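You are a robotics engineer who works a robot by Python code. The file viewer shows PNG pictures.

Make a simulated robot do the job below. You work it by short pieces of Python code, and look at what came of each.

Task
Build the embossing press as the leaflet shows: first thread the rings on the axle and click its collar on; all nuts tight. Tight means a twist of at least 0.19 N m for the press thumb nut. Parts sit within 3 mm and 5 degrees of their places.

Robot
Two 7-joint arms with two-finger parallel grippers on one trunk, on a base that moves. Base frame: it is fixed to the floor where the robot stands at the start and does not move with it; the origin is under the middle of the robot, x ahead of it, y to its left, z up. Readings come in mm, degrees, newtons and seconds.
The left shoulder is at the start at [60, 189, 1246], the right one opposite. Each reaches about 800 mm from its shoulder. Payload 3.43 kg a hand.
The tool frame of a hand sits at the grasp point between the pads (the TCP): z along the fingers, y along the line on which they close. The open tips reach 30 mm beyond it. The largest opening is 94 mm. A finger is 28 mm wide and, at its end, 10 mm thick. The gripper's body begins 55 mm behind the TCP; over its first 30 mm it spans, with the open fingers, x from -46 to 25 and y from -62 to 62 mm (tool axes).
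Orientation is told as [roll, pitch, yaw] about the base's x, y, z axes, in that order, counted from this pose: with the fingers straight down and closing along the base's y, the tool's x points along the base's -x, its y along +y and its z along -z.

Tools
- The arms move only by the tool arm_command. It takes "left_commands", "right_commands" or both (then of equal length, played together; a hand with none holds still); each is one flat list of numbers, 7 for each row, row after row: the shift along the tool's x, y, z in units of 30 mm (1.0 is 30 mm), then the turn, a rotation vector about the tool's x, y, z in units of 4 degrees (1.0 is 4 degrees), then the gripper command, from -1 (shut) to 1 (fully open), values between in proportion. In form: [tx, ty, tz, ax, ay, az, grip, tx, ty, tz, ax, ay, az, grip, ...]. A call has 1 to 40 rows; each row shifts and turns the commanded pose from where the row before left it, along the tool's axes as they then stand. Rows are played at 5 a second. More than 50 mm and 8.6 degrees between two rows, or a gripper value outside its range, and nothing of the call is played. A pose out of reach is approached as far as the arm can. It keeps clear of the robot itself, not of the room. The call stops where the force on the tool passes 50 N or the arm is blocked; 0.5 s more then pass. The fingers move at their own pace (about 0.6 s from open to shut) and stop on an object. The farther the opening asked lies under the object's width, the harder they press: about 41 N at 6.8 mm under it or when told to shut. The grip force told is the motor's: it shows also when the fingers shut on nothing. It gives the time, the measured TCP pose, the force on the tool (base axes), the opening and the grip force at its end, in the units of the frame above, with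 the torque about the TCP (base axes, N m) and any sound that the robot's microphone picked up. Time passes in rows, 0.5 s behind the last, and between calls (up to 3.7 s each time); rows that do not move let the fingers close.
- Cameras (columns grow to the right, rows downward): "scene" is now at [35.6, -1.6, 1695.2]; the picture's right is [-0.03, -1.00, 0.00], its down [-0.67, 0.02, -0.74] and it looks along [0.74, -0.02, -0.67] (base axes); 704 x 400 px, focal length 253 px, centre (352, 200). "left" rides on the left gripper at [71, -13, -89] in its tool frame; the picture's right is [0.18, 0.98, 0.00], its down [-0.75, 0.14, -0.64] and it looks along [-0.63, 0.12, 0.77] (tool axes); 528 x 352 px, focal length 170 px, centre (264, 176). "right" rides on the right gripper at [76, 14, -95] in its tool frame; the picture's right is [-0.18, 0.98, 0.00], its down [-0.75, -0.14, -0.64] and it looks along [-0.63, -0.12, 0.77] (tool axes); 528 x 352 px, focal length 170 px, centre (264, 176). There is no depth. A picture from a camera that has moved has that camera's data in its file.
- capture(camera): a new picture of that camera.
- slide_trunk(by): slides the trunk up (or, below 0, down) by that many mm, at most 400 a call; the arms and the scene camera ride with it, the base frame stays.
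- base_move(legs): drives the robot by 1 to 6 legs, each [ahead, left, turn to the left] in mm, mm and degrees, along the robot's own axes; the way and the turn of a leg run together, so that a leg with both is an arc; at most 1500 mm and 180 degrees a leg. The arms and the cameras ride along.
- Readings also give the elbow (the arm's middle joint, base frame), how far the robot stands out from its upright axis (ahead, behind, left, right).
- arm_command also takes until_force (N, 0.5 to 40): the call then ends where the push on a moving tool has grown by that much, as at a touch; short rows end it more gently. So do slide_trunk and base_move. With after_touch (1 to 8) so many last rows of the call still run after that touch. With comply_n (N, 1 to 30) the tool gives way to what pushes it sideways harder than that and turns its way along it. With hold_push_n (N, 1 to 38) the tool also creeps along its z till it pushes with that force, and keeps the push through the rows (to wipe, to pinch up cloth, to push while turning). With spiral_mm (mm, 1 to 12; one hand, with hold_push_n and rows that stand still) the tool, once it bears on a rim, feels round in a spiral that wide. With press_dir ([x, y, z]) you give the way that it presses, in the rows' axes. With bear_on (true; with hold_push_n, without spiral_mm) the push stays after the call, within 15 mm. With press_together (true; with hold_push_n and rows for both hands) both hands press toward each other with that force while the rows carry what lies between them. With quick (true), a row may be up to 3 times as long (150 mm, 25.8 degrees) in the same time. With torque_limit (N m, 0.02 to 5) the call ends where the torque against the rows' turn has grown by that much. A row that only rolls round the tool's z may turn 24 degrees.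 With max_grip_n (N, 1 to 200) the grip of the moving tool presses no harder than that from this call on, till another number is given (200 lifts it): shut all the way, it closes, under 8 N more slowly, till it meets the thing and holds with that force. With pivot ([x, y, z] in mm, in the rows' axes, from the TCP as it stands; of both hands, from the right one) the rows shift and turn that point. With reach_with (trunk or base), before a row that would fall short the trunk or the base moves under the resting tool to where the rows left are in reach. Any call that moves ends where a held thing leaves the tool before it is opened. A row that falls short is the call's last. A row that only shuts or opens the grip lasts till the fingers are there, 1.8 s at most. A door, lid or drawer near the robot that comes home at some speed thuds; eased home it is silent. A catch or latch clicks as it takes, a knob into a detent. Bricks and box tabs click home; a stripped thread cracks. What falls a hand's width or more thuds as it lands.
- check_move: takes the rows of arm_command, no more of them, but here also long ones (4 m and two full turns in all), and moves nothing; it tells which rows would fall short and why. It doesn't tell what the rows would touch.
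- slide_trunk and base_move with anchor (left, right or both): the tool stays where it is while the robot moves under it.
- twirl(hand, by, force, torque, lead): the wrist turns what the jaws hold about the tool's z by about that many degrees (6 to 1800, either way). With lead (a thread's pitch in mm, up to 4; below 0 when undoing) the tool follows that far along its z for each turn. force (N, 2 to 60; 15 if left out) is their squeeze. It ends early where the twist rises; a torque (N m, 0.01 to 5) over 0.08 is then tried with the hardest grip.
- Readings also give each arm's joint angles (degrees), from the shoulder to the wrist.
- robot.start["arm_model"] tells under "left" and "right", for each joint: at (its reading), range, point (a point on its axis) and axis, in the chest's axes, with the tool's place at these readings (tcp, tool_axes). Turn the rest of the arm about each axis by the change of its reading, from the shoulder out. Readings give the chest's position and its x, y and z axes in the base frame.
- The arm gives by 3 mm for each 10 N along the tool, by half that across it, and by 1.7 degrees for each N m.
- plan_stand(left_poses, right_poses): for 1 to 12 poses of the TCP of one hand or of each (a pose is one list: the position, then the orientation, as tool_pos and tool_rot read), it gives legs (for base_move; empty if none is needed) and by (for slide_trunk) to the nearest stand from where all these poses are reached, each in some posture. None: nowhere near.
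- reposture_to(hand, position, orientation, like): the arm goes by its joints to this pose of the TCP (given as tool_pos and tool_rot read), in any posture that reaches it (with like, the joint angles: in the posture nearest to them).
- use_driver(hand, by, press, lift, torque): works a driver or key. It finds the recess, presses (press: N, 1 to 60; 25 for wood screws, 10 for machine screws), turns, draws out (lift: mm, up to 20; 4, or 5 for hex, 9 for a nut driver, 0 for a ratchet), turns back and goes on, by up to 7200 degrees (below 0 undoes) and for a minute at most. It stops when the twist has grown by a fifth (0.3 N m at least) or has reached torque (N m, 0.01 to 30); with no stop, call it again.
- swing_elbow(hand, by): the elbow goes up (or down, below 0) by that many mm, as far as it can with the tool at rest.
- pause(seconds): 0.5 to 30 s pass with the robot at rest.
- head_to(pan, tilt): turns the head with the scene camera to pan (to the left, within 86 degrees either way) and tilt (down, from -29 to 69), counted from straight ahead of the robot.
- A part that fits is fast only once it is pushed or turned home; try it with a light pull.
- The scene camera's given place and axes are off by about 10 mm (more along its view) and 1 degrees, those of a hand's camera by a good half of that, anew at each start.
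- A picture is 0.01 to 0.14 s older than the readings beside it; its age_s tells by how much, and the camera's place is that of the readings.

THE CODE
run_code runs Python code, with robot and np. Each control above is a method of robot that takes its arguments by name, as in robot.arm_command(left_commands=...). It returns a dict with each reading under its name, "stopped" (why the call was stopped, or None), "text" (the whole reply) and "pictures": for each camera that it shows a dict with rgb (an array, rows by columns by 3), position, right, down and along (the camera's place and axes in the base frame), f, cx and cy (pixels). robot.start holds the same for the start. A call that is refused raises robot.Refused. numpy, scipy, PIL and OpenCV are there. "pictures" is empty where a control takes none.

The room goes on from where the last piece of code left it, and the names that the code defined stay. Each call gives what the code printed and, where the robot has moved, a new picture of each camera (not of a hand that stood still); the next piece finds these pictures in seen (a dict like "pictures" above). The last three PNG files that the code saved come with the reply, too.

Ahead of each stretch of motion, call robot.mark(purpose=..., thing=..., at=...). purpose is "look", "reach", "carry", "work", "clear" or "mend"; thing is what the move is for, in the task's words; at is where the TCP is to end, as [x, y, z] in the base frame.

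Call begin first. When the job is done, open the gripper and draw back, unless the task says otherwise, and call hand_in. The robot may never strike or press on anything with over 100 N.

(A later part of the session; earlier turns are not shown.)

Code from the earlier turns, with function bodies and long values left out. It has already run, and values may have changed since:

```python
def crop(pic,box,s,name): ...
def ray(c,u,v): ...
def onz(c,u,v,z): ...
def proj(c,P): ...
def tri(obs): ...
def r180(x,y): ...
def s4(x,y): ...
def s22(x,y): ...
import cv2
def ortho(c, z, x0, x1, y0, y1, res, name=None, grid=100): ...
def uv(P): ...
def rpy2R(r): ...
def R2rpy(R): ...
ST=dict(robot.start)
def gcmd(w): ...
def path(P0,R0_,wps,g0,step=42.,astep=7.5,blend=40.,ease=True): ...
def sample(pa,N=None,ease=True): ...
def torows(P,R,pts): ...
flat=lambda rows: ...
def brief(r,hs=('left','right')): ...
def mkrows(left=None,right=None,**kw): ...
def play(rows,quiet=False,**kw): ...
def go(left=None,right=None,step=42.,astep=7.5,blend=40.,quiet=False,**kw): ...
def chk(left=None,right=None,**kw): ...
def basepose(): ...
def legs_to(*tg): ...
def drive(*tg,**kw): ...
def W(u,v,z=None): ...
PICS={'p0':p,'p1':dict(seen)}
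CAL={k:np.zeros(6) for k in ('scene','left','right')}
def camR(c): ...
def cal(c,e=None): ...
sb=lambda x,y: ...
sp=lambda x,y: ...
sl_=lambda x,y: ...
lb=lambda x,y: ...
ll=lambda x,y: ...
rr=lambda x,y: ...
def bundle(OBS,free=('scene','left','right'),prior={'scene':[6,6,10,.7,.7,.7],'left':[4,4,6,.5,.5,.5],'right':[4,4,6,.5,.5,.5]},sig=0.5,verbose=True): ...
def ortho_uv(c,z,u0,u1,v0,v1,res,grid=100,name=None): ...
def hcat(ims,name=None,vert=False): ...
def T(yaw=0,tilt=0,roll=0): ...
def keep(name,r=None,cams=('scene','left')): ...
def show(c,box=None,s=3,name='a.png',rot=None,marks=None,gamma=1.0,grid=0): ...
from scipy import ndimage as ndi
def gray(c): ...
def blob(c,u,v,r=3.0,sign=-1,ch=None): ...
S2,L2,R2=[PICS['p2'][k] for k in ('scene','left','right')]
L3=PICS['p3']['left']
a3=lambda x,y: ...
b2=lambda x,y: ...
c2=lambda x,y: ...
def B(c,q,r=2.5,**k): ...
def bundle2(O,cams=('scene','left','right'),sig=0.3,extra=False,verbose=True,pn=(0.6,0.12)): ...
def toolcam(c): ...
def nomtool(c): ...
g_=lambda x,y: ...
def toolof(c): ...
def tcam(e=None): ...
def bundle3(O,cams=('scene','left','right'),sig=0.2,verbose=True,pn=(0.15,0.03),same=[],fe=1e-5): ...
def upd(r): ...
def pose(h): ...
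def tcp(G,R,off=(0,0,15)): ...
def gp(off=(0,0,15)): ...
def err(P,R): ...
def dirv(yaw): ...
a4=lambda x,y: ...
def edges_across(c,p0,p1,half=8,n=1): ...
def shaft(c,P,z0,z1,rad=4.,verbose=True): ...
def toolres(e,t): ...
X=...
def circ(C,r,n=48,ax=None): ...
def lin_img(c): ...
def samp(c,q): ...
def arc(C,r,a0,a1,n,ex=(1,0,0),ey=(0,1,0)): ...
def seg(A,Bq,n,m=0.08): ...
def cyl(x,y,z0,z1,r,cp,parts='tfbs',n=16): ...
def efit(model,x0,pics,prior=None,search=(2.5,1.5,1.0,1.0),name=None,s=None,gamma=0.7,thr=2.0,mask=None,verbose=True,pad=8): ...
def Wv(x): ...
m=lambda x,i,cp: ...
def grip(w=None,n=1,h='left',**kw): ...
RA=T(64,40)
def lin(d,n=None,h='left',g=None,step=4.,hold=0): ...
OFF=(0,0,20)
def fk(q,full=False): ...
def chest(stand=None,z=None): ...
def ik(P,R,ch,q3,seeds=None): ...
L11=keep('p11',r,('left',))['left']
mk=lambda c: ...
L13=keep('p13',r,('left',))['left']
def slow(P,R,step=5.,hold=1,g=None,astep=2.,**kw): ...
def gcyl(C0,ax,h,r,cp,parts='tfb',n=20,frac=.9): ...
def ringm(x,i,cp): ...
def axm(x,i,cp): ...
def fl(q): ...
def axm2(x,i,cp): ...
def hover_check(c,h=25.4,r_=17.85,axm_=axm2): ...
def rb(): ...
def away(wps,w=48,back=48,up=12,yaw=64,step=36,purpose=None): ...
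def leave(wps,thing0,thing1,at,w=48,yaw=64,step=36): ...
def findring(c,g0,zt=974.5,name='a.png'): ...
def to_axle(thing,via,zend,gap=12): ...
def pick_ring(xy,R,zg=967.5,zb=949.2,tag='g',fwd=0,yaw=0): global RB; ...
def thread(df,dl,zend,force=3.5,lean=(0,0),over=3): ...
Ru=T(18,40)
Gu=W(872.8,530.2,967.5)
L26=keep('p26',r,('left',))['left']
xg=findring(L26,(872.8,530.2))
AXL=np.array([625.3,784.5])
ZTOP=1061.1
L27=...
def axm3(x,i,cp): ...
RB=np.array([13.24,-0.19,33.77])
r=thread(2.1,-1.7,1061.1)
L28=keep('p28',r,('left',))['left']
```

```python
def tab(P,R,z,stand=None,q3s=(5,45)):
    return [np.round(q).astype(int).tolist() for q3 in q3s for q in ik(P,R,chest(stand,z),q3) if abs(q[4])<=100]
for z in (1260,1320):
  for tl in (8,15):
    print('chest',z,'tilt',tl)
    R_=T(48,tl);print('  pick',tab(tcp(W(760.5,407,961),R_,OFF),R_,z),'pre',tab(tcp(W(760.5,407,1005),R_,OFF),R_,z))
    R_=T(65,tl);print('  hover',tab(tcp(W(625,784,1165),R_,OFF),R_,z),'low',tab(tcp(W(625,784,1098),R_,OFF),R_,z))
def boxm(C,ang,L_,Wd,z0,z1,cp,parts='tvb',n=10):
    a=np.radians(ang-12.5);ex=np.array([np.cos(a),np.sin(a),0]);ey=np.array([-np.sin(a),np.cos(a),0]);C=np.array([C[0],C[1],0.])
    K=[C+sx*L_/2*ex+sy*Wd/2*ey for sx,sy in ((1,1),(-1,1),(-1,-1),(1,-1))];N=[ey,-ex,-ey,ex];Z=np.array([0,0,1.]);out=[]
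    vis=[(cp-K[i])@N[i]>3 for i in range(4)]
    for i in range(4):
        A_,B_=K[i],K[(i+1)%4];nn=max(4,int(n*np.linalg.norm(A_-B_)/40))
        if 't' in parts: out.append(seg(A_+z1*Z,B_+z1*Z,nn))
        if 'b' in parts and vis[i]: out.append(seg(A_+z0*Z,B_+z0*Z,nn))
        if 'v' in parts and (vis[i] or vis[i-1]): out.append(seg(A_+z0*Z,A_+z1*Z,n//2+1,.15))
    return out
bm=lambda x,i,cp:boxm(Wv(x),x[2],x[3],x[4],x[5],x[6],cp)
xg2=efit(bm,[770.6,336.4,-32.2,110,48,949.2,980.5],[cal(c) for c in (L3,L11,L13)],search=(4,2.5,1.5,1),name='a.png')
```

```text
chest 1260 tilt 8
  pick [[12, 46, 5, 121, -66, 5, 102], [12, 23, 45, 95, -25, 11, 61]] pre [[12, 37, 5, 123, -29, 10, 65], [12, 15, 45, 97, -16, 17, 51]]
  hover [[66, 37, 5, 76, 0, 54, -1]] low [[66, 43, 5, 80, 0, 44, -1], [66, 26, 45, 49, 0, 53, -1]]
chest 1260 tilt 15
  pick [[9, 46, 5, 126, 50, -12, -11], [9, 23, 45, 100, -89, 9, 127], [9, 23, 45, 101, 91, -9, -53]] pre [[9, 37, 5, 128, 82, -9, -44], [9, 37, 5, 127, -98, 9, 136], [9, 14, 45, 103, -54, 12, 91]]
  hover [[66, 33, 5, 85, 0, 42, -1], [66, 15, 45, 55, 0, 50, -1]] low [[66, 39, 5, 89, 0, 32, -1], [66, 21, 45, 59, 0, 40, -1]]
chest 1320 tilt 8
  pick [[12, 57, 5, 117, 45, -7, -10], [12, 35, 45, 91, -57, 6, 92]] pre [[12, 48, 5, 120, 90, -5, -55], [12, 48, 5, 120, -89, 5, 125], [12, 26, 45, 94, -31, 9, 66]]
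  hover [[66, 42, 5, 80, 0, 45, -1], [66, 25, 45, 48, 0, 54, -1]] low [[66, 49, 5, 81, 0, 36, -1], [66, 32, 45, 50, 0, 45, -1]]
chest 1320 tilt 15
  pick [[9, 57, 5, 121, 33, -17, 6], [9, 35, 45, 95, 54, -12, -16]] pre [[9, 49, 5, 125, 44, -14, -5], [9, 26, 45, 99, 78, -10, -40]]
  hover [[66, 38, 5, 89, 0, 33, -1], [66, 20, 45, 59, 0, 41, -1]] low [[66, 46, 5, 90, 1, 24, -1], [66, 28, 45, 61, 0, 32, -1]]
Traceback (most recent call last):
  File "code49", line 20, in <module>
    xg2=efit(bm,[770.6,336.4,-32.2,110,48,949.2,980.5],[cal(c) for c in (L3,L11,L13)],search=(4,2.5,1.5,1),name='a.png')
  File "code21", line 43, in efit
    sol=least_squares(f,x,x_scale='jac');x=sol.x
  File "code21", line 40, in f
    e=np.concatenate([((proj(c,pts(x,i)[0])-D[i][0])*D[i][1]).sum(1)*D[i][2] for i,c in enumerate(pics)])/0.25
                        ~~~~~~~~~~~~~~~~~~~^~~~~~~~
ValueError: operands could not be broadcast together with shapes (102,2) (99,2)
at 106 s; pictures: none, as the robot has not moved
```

```python
def boxm(C,ang,L_,Wd,z0,z1,cp,parts='tvb',n=10,ref=None):
    a=np.radians(ang-12.5);ex=np.array([np.cos(a),np.sin(a),0]);ey=np.array([-np.sin(a),np.cos(a),0]);C=np.array([C[0],C[1],0.])
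    K=[C+sx*L_/2*ex+sy*Wd/2*ey for sx,sy in ((1,1),(-1,1),(-1,-1),(1,-1))];N=[ey,-ex,-ey,ex];Z=np.array([0,0,1.]);out=[]
    key=tuple(np.round(cp,1))+(ref,)
    if key not in VIS: VIS[key]=[(cp-K[i])@N[i]>6 for i in range(4)]
    vis=VIS[key]
    for i in range(4):
        A_,B_=K[i],K[(i+1)%4];nn=2*n if i%2==0 else n
        if 't' in parts: out.append(seg(A_+z1*Z,B_+z1*Z,nn))
        if 'b' in parts and vis[i]: out.append(seg(A_+z0*Z,B_+z0*Z,nn))
        if 'v' in parts and (vis[i] or vis[i-1]): out.append(seg(A_+z0*Z,A_+z1*Z,n//2+1,.15))
    return out
VIS={}
bm=lambda x,i,cp:boxm(Wv(x),x[2],x[3],x[4],x[5],x[6],cp)
xg2=efit(bm,[770.6,336.4,-32.2,110,48,949.2,980.5],[cal(c) for c in (L3,L11,L13)],search=(4,2.5,1.5,1),name='a.png')
Pt,Rt=pose('left');g=gcmd(48);d=dirv(64)
pts=[(Pt,Rt,g),(Pt-4*d,Rt,g),(Pt-18*d+[0,0,3],Rt,g),(Pt-42*d+[0,0,10],Rt,g),(Pt-66*d+[0,0,20],Rt,gcmd(40)),(Pt-76*d+[0,0,25],Rt,gcmd(33))]
robot.mark(purpose='clear',thing='purple ring',at=list(map(float,pts[-1][0])))
r=play({'left':torows(Pt,Rt,pts)})
L29=keep('p29',r,('left',))['left']
Rc=T(48,10);Gc=W(760.5,407.1,964)-2*dirv(48);DZ=112
Ppre=tcp(Gc+[0,0,45+DZ],Rc,OFF)
sol=[q for q in ik(Ppre,Rc,chest(),35) if q[5]>0 and abs(q[4])<90];print(sol)
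def jpath(q1,n=9):
    q0=np.array(ST['left_joint angles']);ch=chest()
    for s_ in np.linspace(0,1,n):
        p_,r_=fk(q0+(np.array(q1)-q0)*s_);P_=ch[0]+ch[1]@p_;R_=ch[1]@r_
        print(round(s_,2),'tip',uv(P_+R_@[0,0,30]),'cam',uv(P_+R_@[95,-15,-90]),'wrist',uv(P_+R_@[0,0,-205]))
jpath(sol[0])
```

```text
fit [769.69 337.33 -32.17 108.7   49.23 949.51 981.65] sd [0.18 0.07 0.04 0.26 0.07 0.1  0.07] n [78, 107, 103] rms 0.23
t 108.1 stopped: None
  left [725.6, 558.5, 1121.8] [-0.2, -40.1, 51.5] F [-0.8, 0.1, -0.3] T [0.01, 0.0, -0.02] w 33.5 gf 0.2 q [67.4, 35.8, 28.2, 114.1, -3.7, -38.2, 0.4]
  | left joints allow a turn about the tool's z of: [170.0, -170.0]
  | stops so far: 1, the hardest at 56 N
[array([ 11.22,  21.06,  35.  , 105.92, -30.98,  11.65,  66.95])]
0.0 tip [ 595.36  721.52 1099.37] cam [ 542.71  580.29 1129.91] wrist [ 528.23  585.72 1279.03]
0.12 tip [ 644.19  684.92 1096.03] cam [ 581.16  551.48 1139.27] wrist [ 562.82  573.71 1286.39]
0.25 tip [ 683.91  643.49 1093.84] cam [ 613.04  519.06 1149.92] wrist [ 596.03  557.09 1293.93]
0.38 tip [ 714.37  599.61 1092.87] cam [ 638.65  484.58 1161.31] wrist [ 627.22  536.05 1301.65]
0.5 tip [ 736.04  555.51 1093.23] cam [ 658.57  449.2  1172.9 ] wrist [ 655.77  510.83 1309.53]
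0.62 tip [ 749.96  513.05 1095.06] cam [ 673.49  413.77 1184.2 ] wrist [ 681.12  481.81 1317.57]
0.75 tip [ 757.53  473.66 1098.53] cam [ 684.12  378.84 1194.81] wrist [ 702.74  449.41 1325.76]
0.88 tip [ 760.42  438.18 1103.83] cam [ 691.08  344.78 1204.42] wrist [ 720.17  414.14 1334.1 ]
1.0 tip [ 760.32  406.9  1111.15] cam [ 694.93  311.86 1212.83] wrist [ 733.02  376.58 1342.58]
at 108 s; pictures: scene, left, a.png
```

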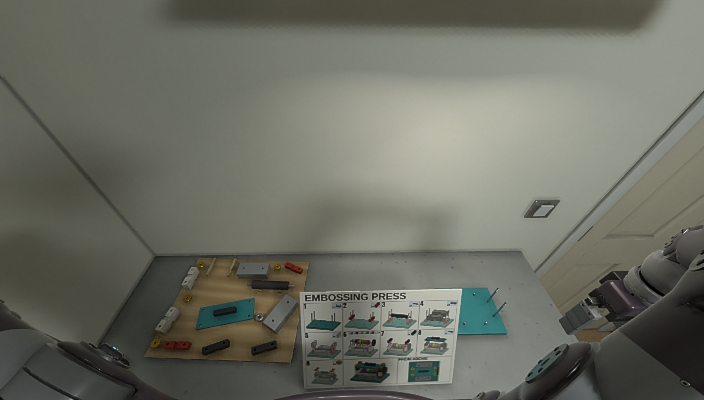

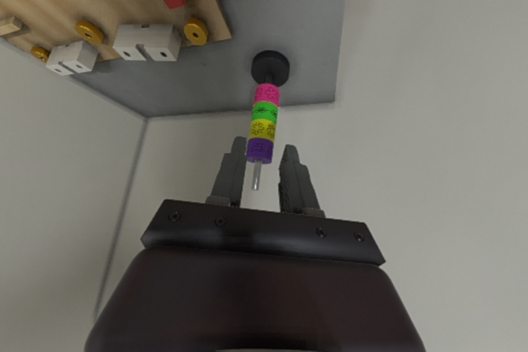

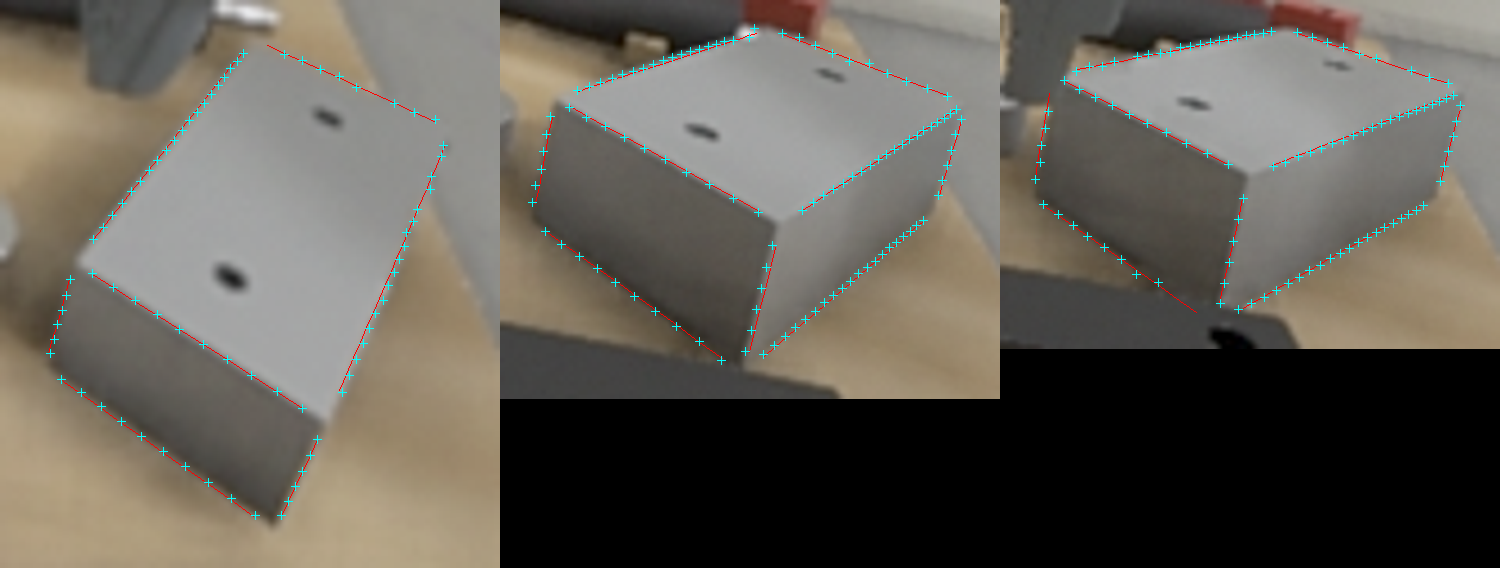

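```python
robot.mark(purpose='reach',thing='collar',at=list(map(float,tcp(Gc,Rc,OFF))))
r=upd(robot.reposture_to(hand='left',position=list(map(float,Ppre)),orientation=list(map(float,R2rpy(Rc))),like=list(map(float,sol[0]))));brief(r,('left',));err(Ppre,Rc)
keep('p30',r,('left',))
r=upd(robot.slide_trunk(by=-DZ));brief(r,('left',));print(r['chest position']);err(Ppre-[0,0,DZ],Rc)
L31=keep('p31',None,('left',))['left']
xc=efit(m,[760.5,407.1,949.2,964.6,11.75],[cal(L31)],prior=[5,5,.3,.4,.3],name='a.png')
show(L31,(130,0,400,190),5,'b.png')
```

```text
t 110.6 stopped: None
  left [825.6, 228.1, 1140.2] [0.1, -9.9, 35.8] F [-0.3, -0.6, 0.0] T [0.03, 0.03, 0.02] w 33.5 gf 0.0 q [11.4, 20.1, 35.9, 105.4, -29.1, 12.2, 65.1]
  | stops so far: 1, the hardest at 56 N
  miss uvz [0.21 0.07 1.  ] deg [-0.04  0.24  0.22] | reading-cam [-0.75 -1.59 -1.5 ]
t 112.5 stopped: None
  left [826.2, 230.0, 1029.8] [0.0, -9.9, 35.8] F [-0.3, 0.6, -0.3] T [-0.01, 0.0, 0.02] w 33.5 gf 0.0 q [11.6, 20.1, 36.3, 105.2, -29.4, 12.0, 65.3]
  | stops so far: 1, the hardest at 56 N
[374.8, 44.1, 1268.1]
  miss uvz [0.67 0.37 0.42] deg [-0.06  0.22  0.14] | reading-cam [-0.67  0.12  0.69]
fit [762.62 406.08 949.42 964.22  12.11] sd [0.12 0.16 0.26 0.28 0.05] n [90] rms 0.23
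at 112 s; pictures: scene, right, left, a.png, b.png
```

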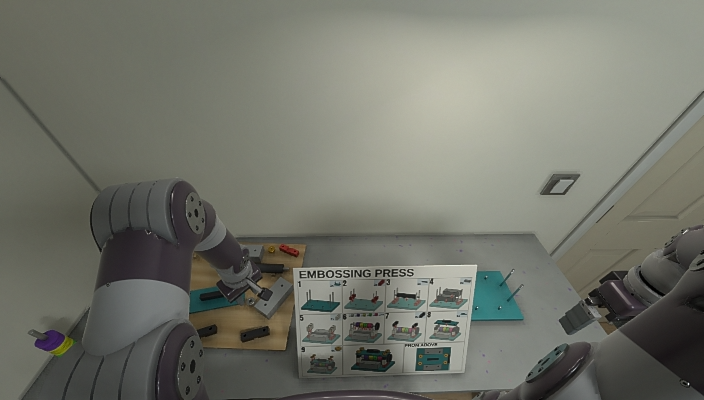

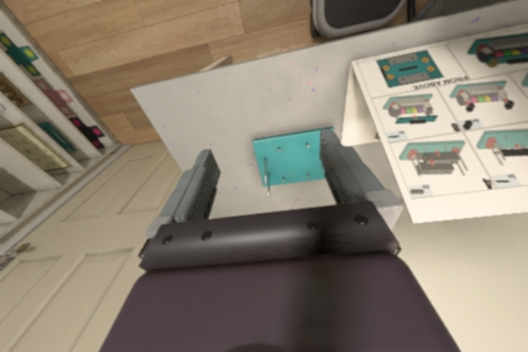

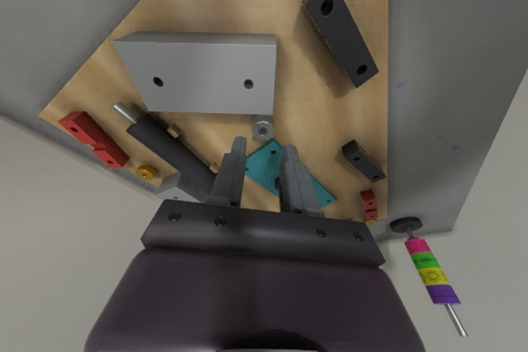

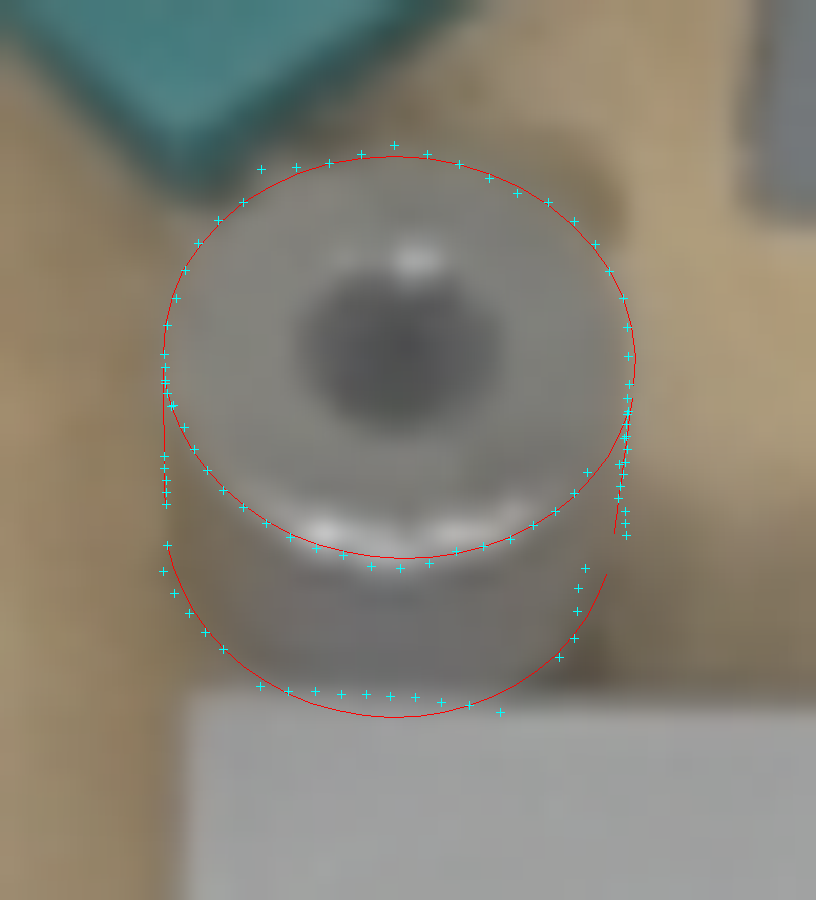

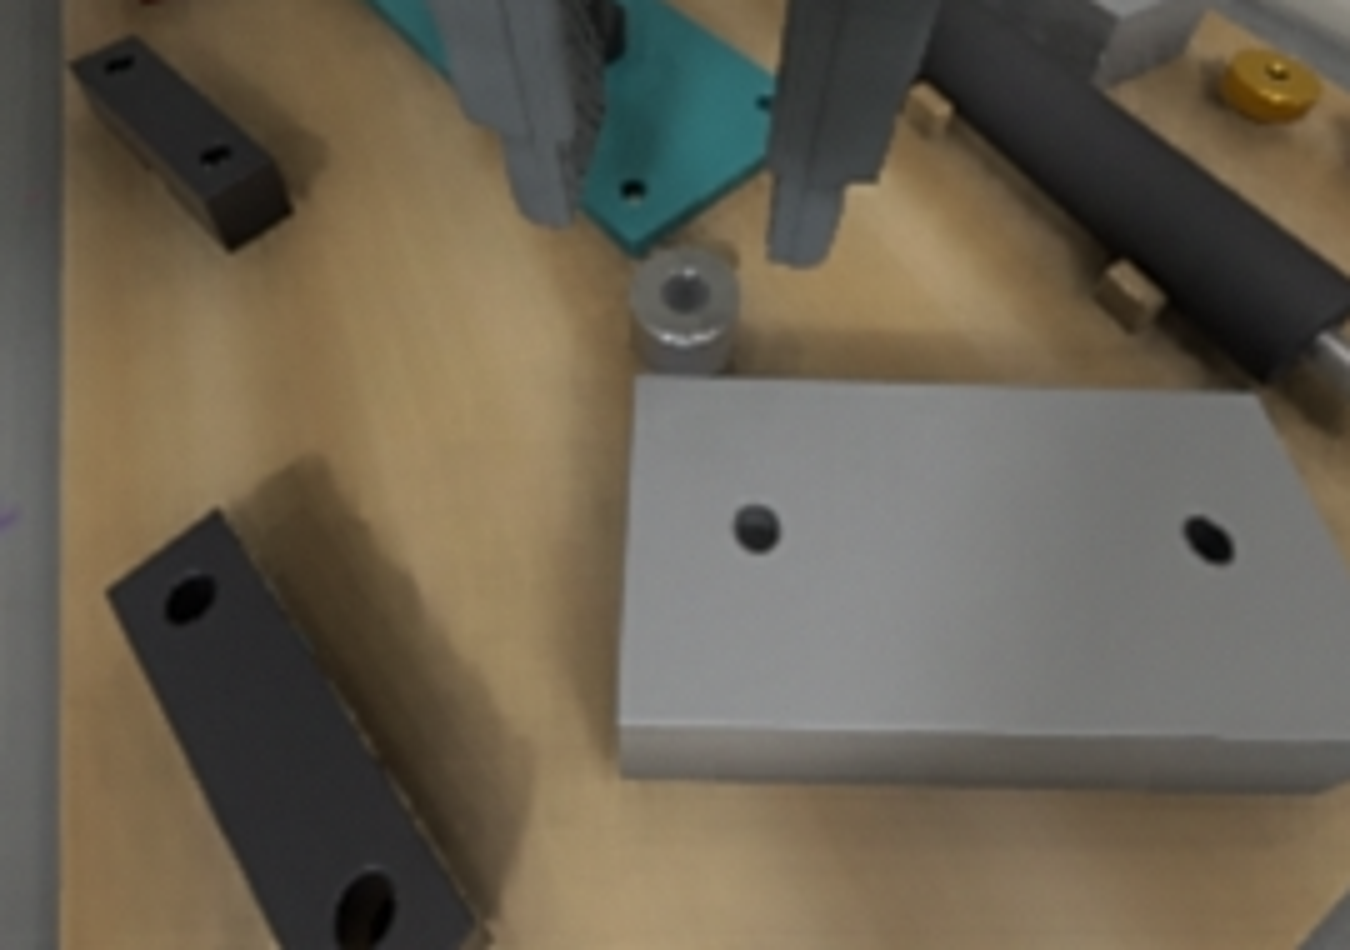

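```python
HOLES=['cap1L','cap1R','cap2L','cap2R','red1L','red1R','plFL','plFR','plBL','plBR','g2F','g2B','g1L','g1R','w1F','w1B','w2F','w2B','nut1','nut2']
def gripmask(c,q,w):
    tc=tcam();
    if q[1]>196+(q[0]-150)*0.11 and 80<q[0]<430: return True
    for s_ in (1,-1):
        K=np.array([[x,s_*(w/2+t),z] for x in (-16,16) for t,z in ((-2,32),(13,32),(-2,-55),(22,8),(24,-55))])
        if cv2.pointPolygonTest(cv2.convexHull(proj(tc,K).astype(np.float32)),(float(q[0]),float(q[1])),True)>-3: return True
    return False
def holeobs(c,P,rad=3.5,tol=4):
    cc=cal(c);d=P-cc['position'];dist=np.linalg.norm(d)
    if d@cc['along']<40 or -d[2]/dist<0.3: return None
    q=proj(cc,P);e=proj(cc,circ(P,rad,16));rr_=np.linalg.norm(e-q,axis=1).max()
    H,Wd=c['rgb'].shape[:2]
    if not(rr_+6<q[0]<Wd-rr_-6 and rr_+6<q[1]<H-rr_-6) or rr_<1.6: return None
    if c['cam']=='left' and gripmask(c,q,c.get('w',94)): return None
    b=blob(c,*q,r=rr_+1.6)
    g=gray(c);mid=ndi.map_coordinates(g,[[b[1]-.5],[b[0]-.5]],order=1)[0];e2=proj(cc,circ(P,rad+3,16))-q+b;ring=ndi.map_coordinates(g,[e2[:,1]-.5,e2[:,0]-.5],order=1)
    if np.hypot(*(np.array(b)-q))>tol or mid>0.72*np.median(ring) or np.sort(ring)[1]<0.7*np.median(ring): return None
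    return (c,*b,0.12+0.02*rr_)
LP=[(n,d['left']) for n,d in PICS.items() if 'left' in d and n not in ('p0','p6','p8','p15')]
O2={n:[] for n in HOLES}
for nm,c in LP:
    k=0
    for n in HOLES:
        o=holeobs(c,X[n],2.2 if n.startswith('nut') else 3.5)
        if o: O2[n].append(o);k+=1
    print(nm,k,end='; ')
SAME=[['cap1L','cap1R','cap2L','cap2R'],['red1L','red1R'],['plFL','plFR','plBL','plBR'],['g2F','g2B','g1L','g1R'],['nut1','nut2'],['w1F','w1B','w2F','w2B']]
print()
for pn in [(0.15,0.03),(0.5,0.1)]:
    E2,X2=bundle3(O2,cams=('left',),same=SAME,verbose=False,pn=pn)
E2,X2=bundle3(O2,cams=('left',),same=SAME,verbose=True,pn=(0.5,0.1))
print(tcam(E2['left'])['position'])
for nm,c in LP:
    if 'dfit' in c and any(o[0] is c for n in O2 for o in O2[n]): print(nm,c['dfit'])
```

```text
p1 0; p2 6; p3 13; p4 6; p5 3; p7 0; p9 5; p10 0; p11 7; p12 1; p13 3; p14 1; p16 0; p17 0; p18 0; p19 0; back_pink ring 3; p20 5; pick_green 3; hover_green ring 0; p22 1; back_green ring 4; p23 1; pick_yellow 1; hover_yellow ring 0; p25 0; back_yellow ring 3; p26 2; pick_purple 0; hover_purple ring 0; p28 0; p29 4; p30 11; p31 7; 
left [2.171, 0.828, -21.865, -0.06, -0.344, 0.009, 0.0] sd [0.15, 0.33, 0.21, 0.04, 0.04, 0.03, 0.0]
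cost 113.29454657510561 rms 0.1845205480818067 tool [ 12.94  39.32  21.57  24.31 -64.53   0.95] [ 0.42  0.   -0.59 -0.25  0.23  0.27 -0.31 -0.62 -0.11 -0.16  0.03  0.26 -0.17  1.15 -0.12  0.59 -0.01 -0.4   0.1  -1.16  0.47  0.77  0.95]
left [2.003, 0.615, -21.836, -0.125, -0.301, 0.045, -0.0] sd [0.22, 0.44, 0.44, 0.09, 0.07, 0.05, 0.0]
cost 39.06118191115911 rms 0.09780803094557732 tool [ 12.95  39.67  21.76  23.85 -64.09   0.94] [ 0.55 -0.02 -0.53 -0.25  0.28  0.37 -0.24 -0.57  0.01 -0.15  0.17  0.33 -0.18  0.91 -0.06  0.45  0.03 -0.28  0.04 -0.93  0.48  0.62  0.94]
left [2.003, 0.615, -21.836, -0.125, -0.301, 0.045, -0.0] sd [0.22, 0.44, 0.44, 0.09, 0.07, 0.05, 0.0]
cost 39.06118191115911 rms 0.09780803094557732 tool [ 12.95  39.67  21.76  23.85 -64.09   0.94] [ 0.55 -0.02 -0.53 -0.25  0.28  0.37 -0.24 -0.57  0.01 -0.15  0.17  0.33 -0.18  0.91 -0.06  0.45  0.03 -0.28  0.04 -0.93  0.48  0.62  0.94]
cap1L [665.04 394.99 969.09] sd [0.42 0.27 0.49] [[0.0, -0.0], [0.1, 0.0], [-0.1, -0.1], [0.1, -0.0], [-0.1, 0.0], [-0.1, -0.1], [0.1, 0.1]]
cap1R [678.07 346.71 969.1 ] sd [0.49 0.34 0.51] [[-0.0, 0.0], [-0.0, 0.1], [-0.1, -0.1], [0.1, -0.1], [0.0, 0.0]]
cap2L [668.6  540.08 968.91] sd [0.41 0.31 0.51] [[0.1, -0.0], [0.1, -0.2], [-0.1, 0.5], [-0.2, -0.1], [0.0, -0.1]]
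cap2R [684.6  492.68 969.12] sd [0.41 0.28 0.5 ] [[0.0, -0.0], [0.1, 0.0], [-0.1, -0.1], [0.0, 0.0], [0.0, -0.0]]
red1L [685.37 660.38 967.85] sd [0.45 0.39 0.52] [[-0.1, 0.0], [-0.0, 0.0], [0.1, -0.1], [-0.0, 0.1], [-0.0, -0.1], [-0.0, -0.0], [-0.0, 0.2], [0.0, 0.0]]
red1R [683.19 610.19 967.89] sd [0.42 0.37 0.53] [[-0.0, -0.0], [-0.1, -0.0], [-0.0, 0.1], [0.0, -0.0], [-0.0, -0.1]]
plFL [742.39 591.23 956.4 ] sd [0.51 0.38 0.56] [[0.0, 0.0], [-0.0, -0.2], [0.1, 0.1], [-0.1, 0.1]]
plFR [770.45 444.1  956.5 ] sd [0.47 0.33 0.55] [[0.0, 0.0], [0.1, 0.1], [-0.0, -0.2]]
plBL [791.32 600.48 956.46] sd [0.67 0.41 0.58] [[-0.0, -0.0], [0.0, 0.1], [-0.0, -0.0], [-0.0, -0.1]]
plBR [819.87 453.26 956.39] sd [0.58 0.36 0.58] [[-0.0, 0.1], [0.0, -0.0]]
g2F [742.64 355.15 981.12] sd [0.43 0.32 0.5 ] [[-0.0, 0.1], [0.1, 0.0], [-0.0, 0.0], [0.0, -0.1], [0.0, 0.0]]
g2B [801.67 317.9  981.22] sd [0.5  0.39 0.55] [[-0.1, -0.0], [0.1, -0.1], [0.1, 0.0], [-0.1, 0.1]]
g1L [935.14 502.55 981.37] sd [0.78 0.53 0.57] [[-0.1, -0.1], [0.1, -0.1], [0.1, 0.0]]
g1R [933.55 431.86 981.18] sd [0.76 0.44 0.57] [[-0.0, 0.0], [0.0, -0.0]]
w1F [731.9  700.57 982.37] sd [0.61 0.44 0.55] [[-0.1, -0.5], [0.0, 0.0], [-0.1, 0.0], [-0.0, 0.1], [-0.0, -0.2], [0.1, 0.1], [0.0, 0.2]]
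w1B [780.58 689.58 982.44] sd [0.67 0.45 0.58] [[0.0, 0.3], [0.1, -0.1], [0.0, -0.3]]
w2F [881.95 689.28 982.35] sd [0.91 0.58 0.65] [[0.1, -0.0], [-0.1, -0.0]]
w2B [932.41 687.06 982.15] sd [1.06 0.53 0.62] [[0.4, 0.0], [-0.1, 0.0], [-0.1, 0.0]]
nut1 [691.17 702.62 962.04] sd [0.51 0.46 0.55] [[0.0, -0.0], [-0.1, 0.0], [0.1, -0.0], [0.0, 0.0], [0.1, 0.1], [-0.1, -0.1], [-0.0, 0.0]]
nut2 [832.37 671.14 962.28] sd [0.71 0.44 0.57] [[-0.2, 0.0], [0.1, -0.0], [0.1, -0.0], [-0.0, 0.0], [0.0, -0.1], [-0.0, -0.0]]
[  85.05  -14.76 -105.27]
p2 [ 0.11 -0.15  0.05  0.04  0.    0.03]
p3 [ 0.42  0.33 -0.33 -0.06  0.04 -0.05]
p4 [-0.27 -0.18  0.03 -0.04  0.03 -0.09]
p5 [-0.47 -0.03 -0.22  0.03 -0.09 -0.04]
p9 [-0.04 -0.08  0.27 -0.03  0.    0.02]
p11 [-0.87 -0.   -0.21  0.01  0.    0.04]
p12 [ 0.43 -0.16  0.05  0.01  0.03  0.02]
p13 [-0.3  -0.14 -0.    0.01 -0.04  0.  ]
p14 [ 0.23  0.23  0.18 -0.02  0.02 -0.  ]
back_pink ring [-0.07  0.22 -0.07 -0.02 -0.02 -0.02]
p20 [ 0.14  0.21  0.1  -0.03  0.03  0.  ]
pick_green [ 0.62  0.52  0.14 -0.05  0.05 -0.  ]
p22 [-0.06  0.42  0.24 -0.05  0.02 -0.04]
back_green ring [-0.01 -0.2  -0.28  0.03 -0.04  0.01]
p23 [ 0.25 -0.26  0.02  0.02  0.02  0.03]
pick_yellow [ 0.3   0.16  0.41 -0.02  0.04 -0.  ]
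back_yellow ring [-0.12 -0.3  -0.22  0.07 -0.03  0.03]
p26 [-0.16 -0.42 -0.18  0.03  0.01 -0.07]
p29 [-0.05 -0.06 -0.07  0.03 -0.06  0.05]
p30 [-0.36 -0.48  0.23  0.03 -0.13  0.01]
p31 [ 0.26  0.23 -0.24  0.02  0.08 -0.01]
at 112 s; pictures: none, as the robot has not moved
```

```python
CAL['left']=E2['left'];X.update(X2)
xc2=efit(m,[761.5,406.8,949.2,964.4,12],[cal(c) for c in (L3,L11,L31,PICS['p30']['left'])],prior=[5,5,.3,2,1])
xc=efit(m,[762,406.5,949.2,964.3,12],[cal(L31)],prior=[5,5,.3,.3,.1])
c=pick_ring(xc,Rc,zg=964,tag='collar',fwd=-2,yaw=48)
show(c,(200,80,330,190),8,'b.png')
```

```text
fit [762.85 406.82 948.52 963.58  12.21] sd [0.06 0.05 0.09 0.07 0.03] n [87, 78, 87, 75] rms 0.28
fit [762.89 406.39 949.43 964.1   12.07] sd [0.1  0.14 0.25 0.23 0.04] n [90] rms 0.23
t 115.0 stopped: None
  left [827.3, 229.5, 982.6] [-0.1, -10.1, 35.3] F [-0.6, -0.3, -0.1] T [0.01, -0.02, -0.01] w 33.5 gf 0.0 q [11.5, 21.5, 49.0, 94.2, -39.6, 9.0, 75.3]
  | left joints allow a turn about the tool's z of: [320.0, -120.0]
  | stops so far: 1, the hardest at 56 N
  miss uvz [ 0.71 -0.23 -0.  ] deg [-0.1  -0.27 -0.27] | reading-cam [-1.65  1.41 -1.09]
t 115.5 stopped: None
  left [827.2, 229.1, 982.9] [-0.1, -10.1, 35.3] F [-0.2, 0.3, 0.5] T [0.0, 0.01, -0.01] w 22.7 gf 40.8 q [11.4, 21.5, 49.0, 94.2, -39.5, 9.1, 75.3]
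  | left joints allow a turn about the tool's z of: [320.0, -120.0]
  | stops so far: 1, the hardest at 56 N
RB [ 0.83 -0.2  35.3 ]
at 116 s; pictures: scene, left, b.png
```

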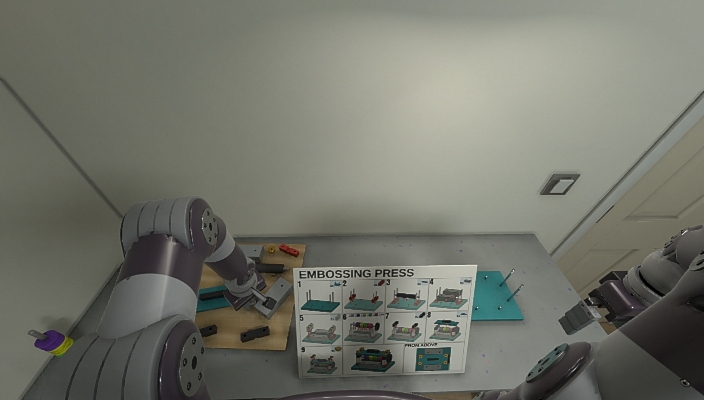

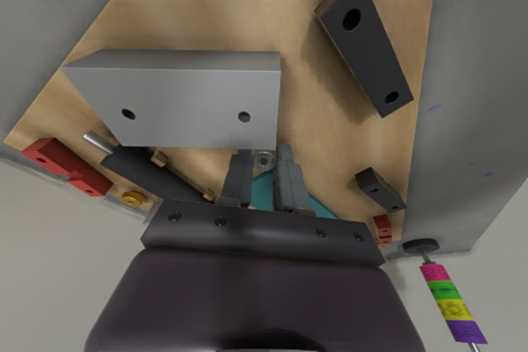

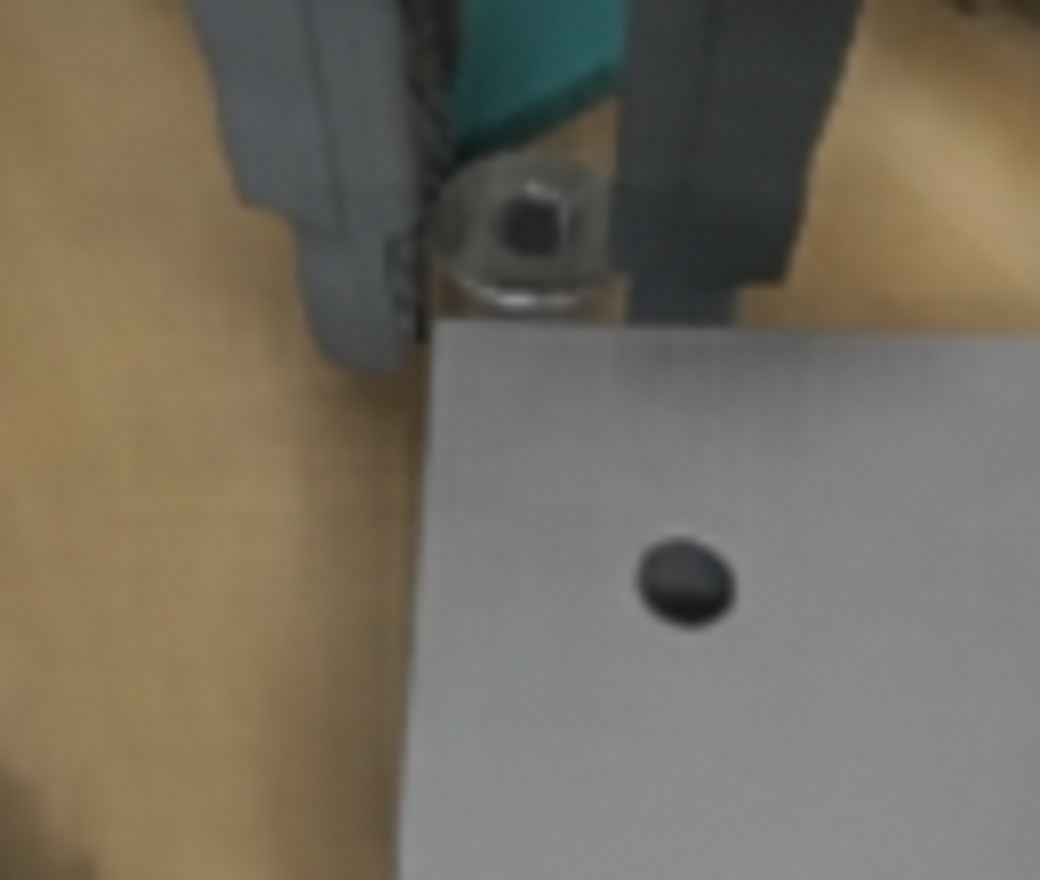

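```python
def stackm(x,i,cp):
    x_,y_=Wv(x)
    return cyl(x_,y_,939.8+x[2],951.8+x[2],28.7,cp,'tbs',20)+cyl(x_,y_,x[3]+12,x[4],4.75,cp,'s',16)+cyl(x_,y_,x[5],x[3],17.85,cp,'tfb',14)+cyl(x_,y_,x[5],x[3],17.85,cp,'s',40)+cyl(x_,y_,1000,x[4],4.75,cp,'t',6)
xs=efit(stackm,[625.3,784.3,0,1087,1127.5,984.6],[cal(c) for c in (L29,L31)],prior=[3,3,1,2,2,2],name='a.png',s=5)
AXL=xs[:2].copy();ZTOP=xs[3];RA40=RA;RA=T(64,10)
L32=to_axle('collar',[(tcp(W(750,450,1060),T(46,10),OFF),T(46,10)),(tcp(W(680,660,1165),T(56,10),OFF),T(56,10))],1087,gap=15)
show(L32,(210,40,330,190),6.5,'b.png',marks=[(proj(cal(L32),circ(W(*AXL,1127.5),4.75)),)])
```

```text
fit [ 626.33  787.42   -0.54 1086.45 1126.67  981.68] sd [0.04 0.1  0.1  0.07 0.17 0.16] n [152, 149] rms 0.2
every row is in reach 22
t 120.7 stopped: None
  left [777.0, 629.6, 1178.1] [0.1, -10.2, 51.3] F [-0.6, -0.4, 0.2] T [0.02, -0.01, -0.01] w 22.7 gf 41.6 q [66.5, 36.3, 5.9, 79.0, 0.5, 48.5, -2.7]
  | left joints allow a turn about the tool's z of: [170.0, -170.0]
  | stops so far: 1, the hardest at 56 N
  miss uvz [-2.22 -0.75  0.56] deg [ 0.19 -0.   -0.14] | reading-cam [0.89 0.69 0.14]
at 121 s; pictures: scene, left, a.png, b.png
```

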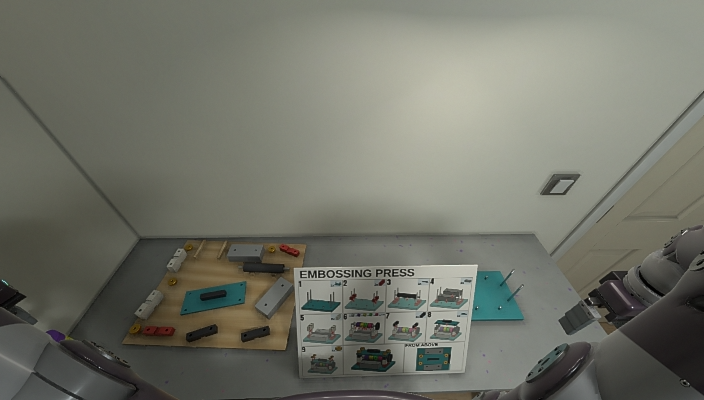

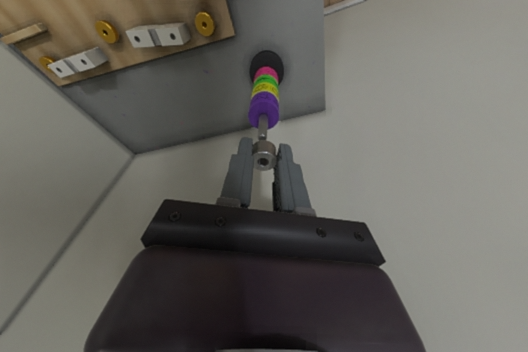

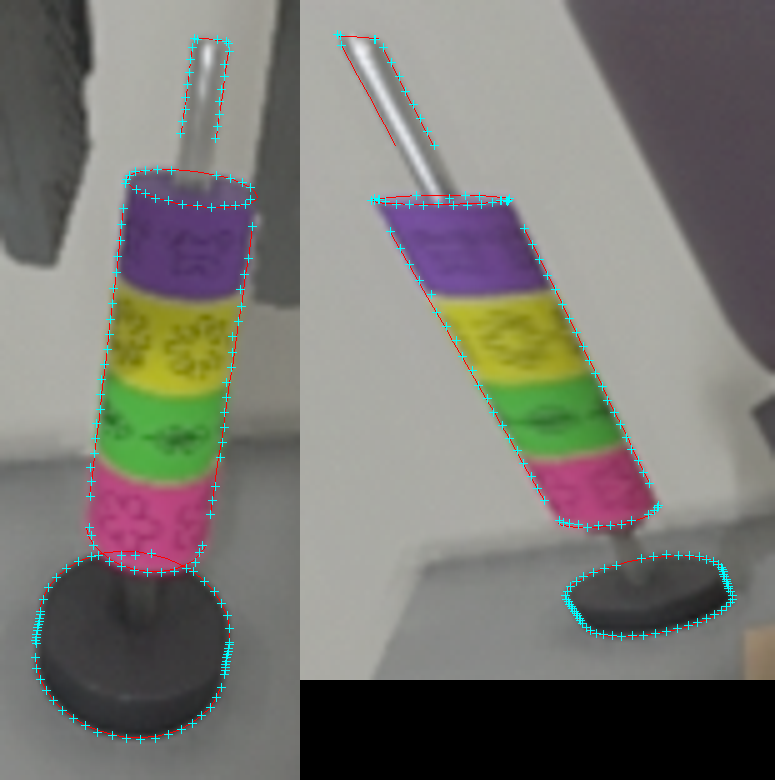

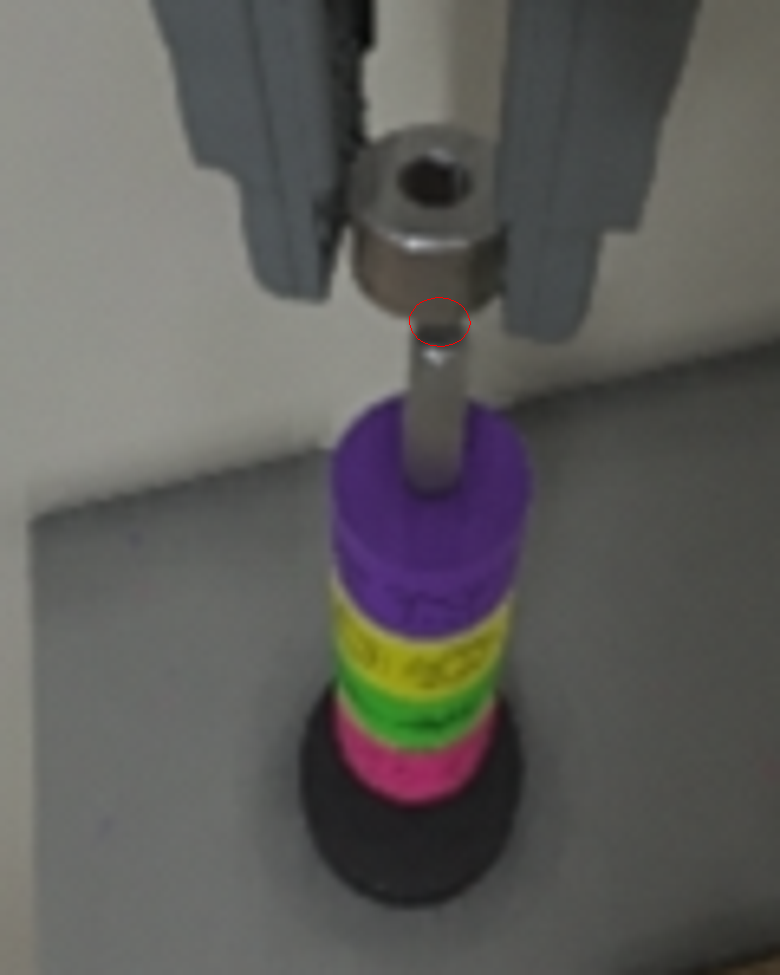

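```python
def stackm2(x,i,cp):
    x_,y_=Wv(x)
    return cyl(x_,y_,939.5+x[2],951.5+x[2],28.7,cp,'bs',24)+cyl(x_,y_,1095+x[2],1122+x[2],4.75,cp,'s',20)+cyl(x_,y_,982+x[2],x[3]+x[2],17.85,cp,'tfb',20)+cyl(x_,y_,990,1080,17.85,cp,'s',24)
xs=efit(stackm2,[625.5,786,0,1086.5],[cal(L32)],prior=[3,3,.5,.7],name='a.png',s=6);print(fl(xs))
Pt,Rt=pose('left');b0=uv(Pt+Rt@RB);print(fl(b0),b0[2])
xr=efit(ringm,[*b0,0,0,14.8,12.05,4.9],[cal(L32)],prior=[.8,.8,.6,1,1,.3,.08,.3],name='b.png');print(fl(xr),Rt.T@(W(*xr[:3])-Pt))
for z0 in (1092,1102,1112): shaft(L32,Wv(xs),z0,z0+10,4.75)
```

```text
fit [ 625.69  785.31   -0.26 1087.31] sd [0.06 0.12 0.41 0.31] n [149] rms 0.24
[ 980.11 -218.11]
[ 980.73 -216.03] 1143.07226874555
fit [ 624.28  787.27 1143.6    -0.66   -0.26   15.01   12.08    4.96] sd [0.16 0.38 0.45 0.42 0.41 0.17 0.06 0.08] n [83] rms 0.2
[ 981.26 -215.99] [ 0.22 -0.16 34.87]
z 1092 1102 off 0.0 width 10.4 grad [1.5  1.27]
z 1102 1112 off 0.0 width 10.5 grad [1.12 0.97]
z 1112 1122 off -0.22 width 9.45 grad [0.9  3.46]
at 121 s; pictures: a.png, b.png
```

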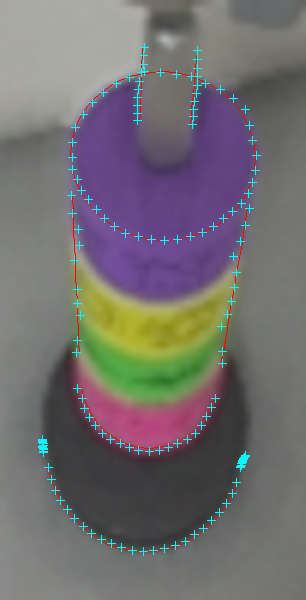

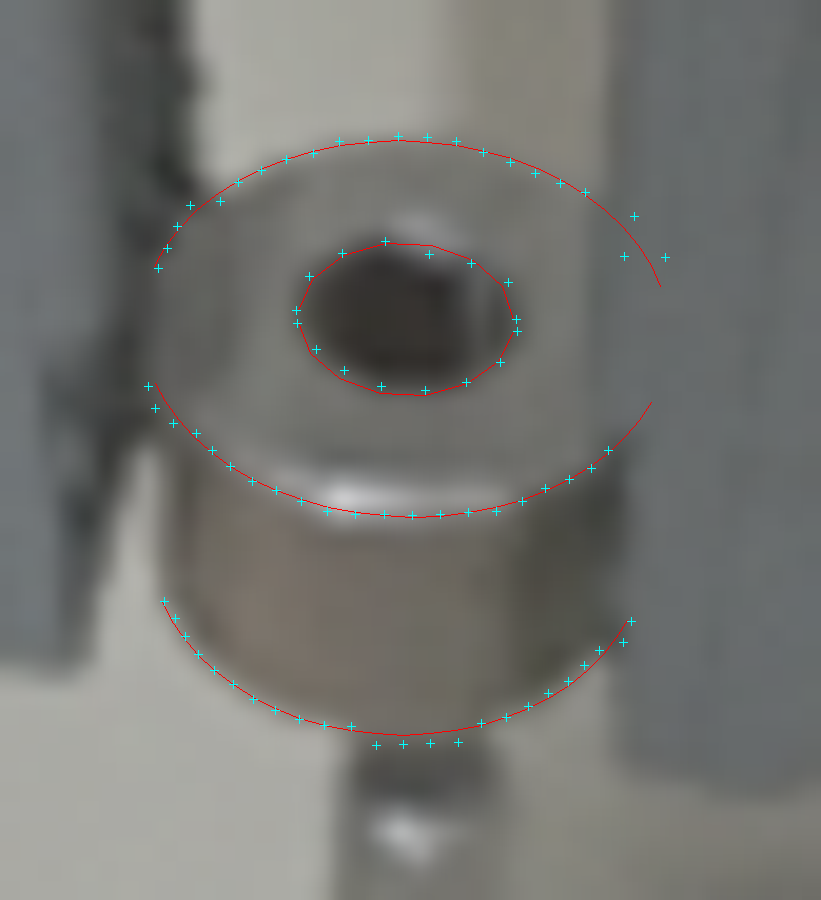

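```python
RB=np.array([0.3,-0.16,35.0])
Pt,Rt=pose('left');B0=Pt+Rt@RB;B1=B0-1.0*dirv(64)-2.2*dirv(154);z=B0[2]
zs=[z-3,z-7,z-11]+list(np.arange(z-13,z-24,-2))+list(np.arange(z-27,1085,-3))
r=play({'left':torows(Pt,Rt,[(np.array([B1[0],B1[1],q])-Rt@RB,Rt,-1) for q in zs])},until_force=4.0);print(rb())
L33=keep('p33',r,('left',))['left']
show(L33,(210,40,330,200),6.5,'b.png')
```

```text
t 125.4 stopped: stopped in row 20 (left hand): the force on the tool changed by as much as was asked; the commanded pose now lies on the row's line, as far along as the tool got
  left [776.8, 627.5, 1123.6] [-0.2, -10.1, 51.5] F [0.4, -0.5, -0.5] T [-0.09, -0.04, 0.02] w 22.7 gf 40.6 q [66.4, 39.5, 9.4, 80.1, 0.9, 40.9, -2.9]
  | left joints allow a turn about the tool's z of: [170.0, -170.0]
  | heard: snap
  | stops so far: 1, the hardest at 56 N
  | stopped in row 20 (left hand): the force on the tool changed by as much as was asked; the commanded pose now lies on the row's line, as far along as the tool got
[ 981.46 -216.93 1089.53]
at 125 s; pictures: scene, left, b.png
```

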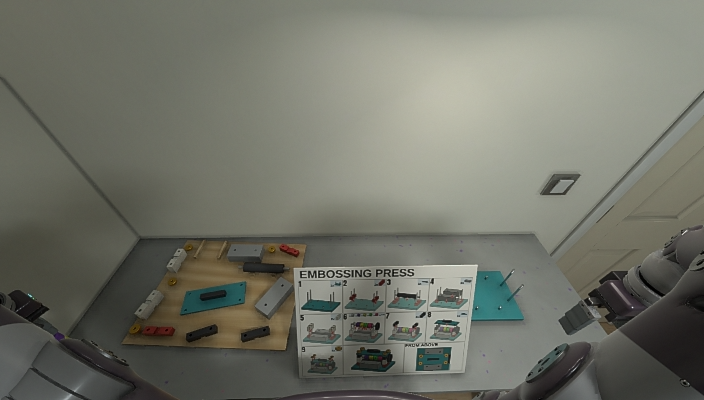

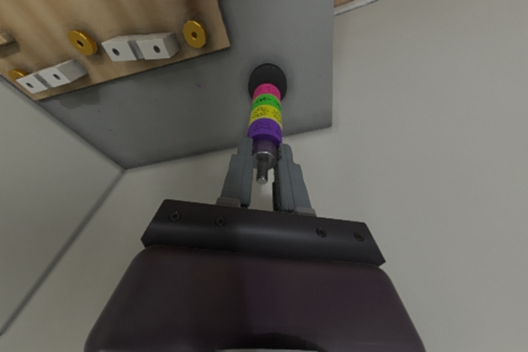

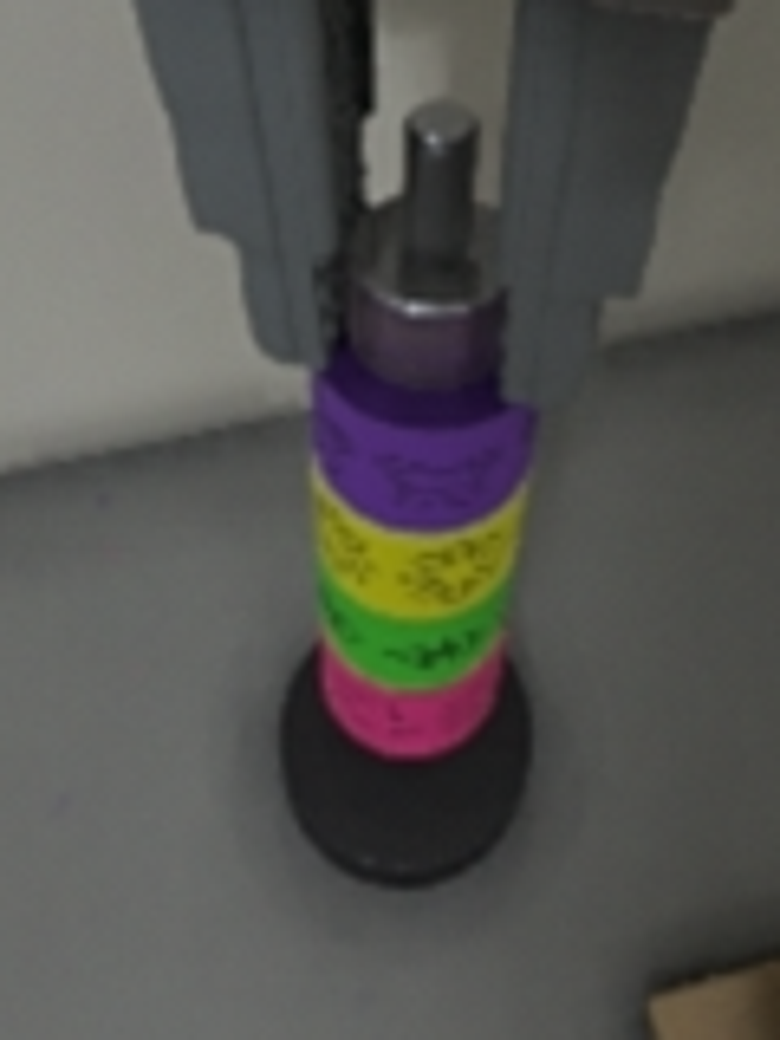

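```python
robot.mark(purpose='work',thing='collar',at=list(map(float,pose('left')[0])))
r=play({'left':lin([0,0,-5],5)},until_force=12.0);print(rb())
La=keep('p34',r,('left',))['left']
r=play({'left':lin([0,0,7],3,hold=3)});print(rb())
Lb=keep('p35',r,('left',))['left']
hcat([show(c,(235,55,300,195),7,None,grid=20) for c in (L33,La,Lb)],'b.png')
```

```text
t 126.8 stopped: None
  left [776.8, 627.1, 1123.5] [-0.1, -10.2, 51.4] F [-0.8, -0.7, 8.0] T [-0.11, 0.0, 0.02] w 22.7 gf 41.2 q [66.3, 39.7, 9.5, 80.0, 0.7, 40.6, -2.7]
  | left joints allow a turn about the tool's z of: [170.0, -170.0]
  | stops so far: 1, the hardest at 56 N
[ 980.7  -217.31 1088.65]
t 128.4 stopped: None
  left [777.0, 627.6, 1124.0] [0.0, -10.0, 51.5] F [0.0, 0.6, -3.1] T [0.02, 0.01, -0.02] w 22.7 gf 40.7 q [66.3, 39.2, 9.5, 80.3, 0.6, 40.9, -2.7]
  | left joints allow a turn about the tool's z of: [170.0, -170.0]
  | stops so far: 1, the hardest at 56 N
[ 981.83 -217.69 1089.62]
at 128 s; pictures: scene, b.png
```

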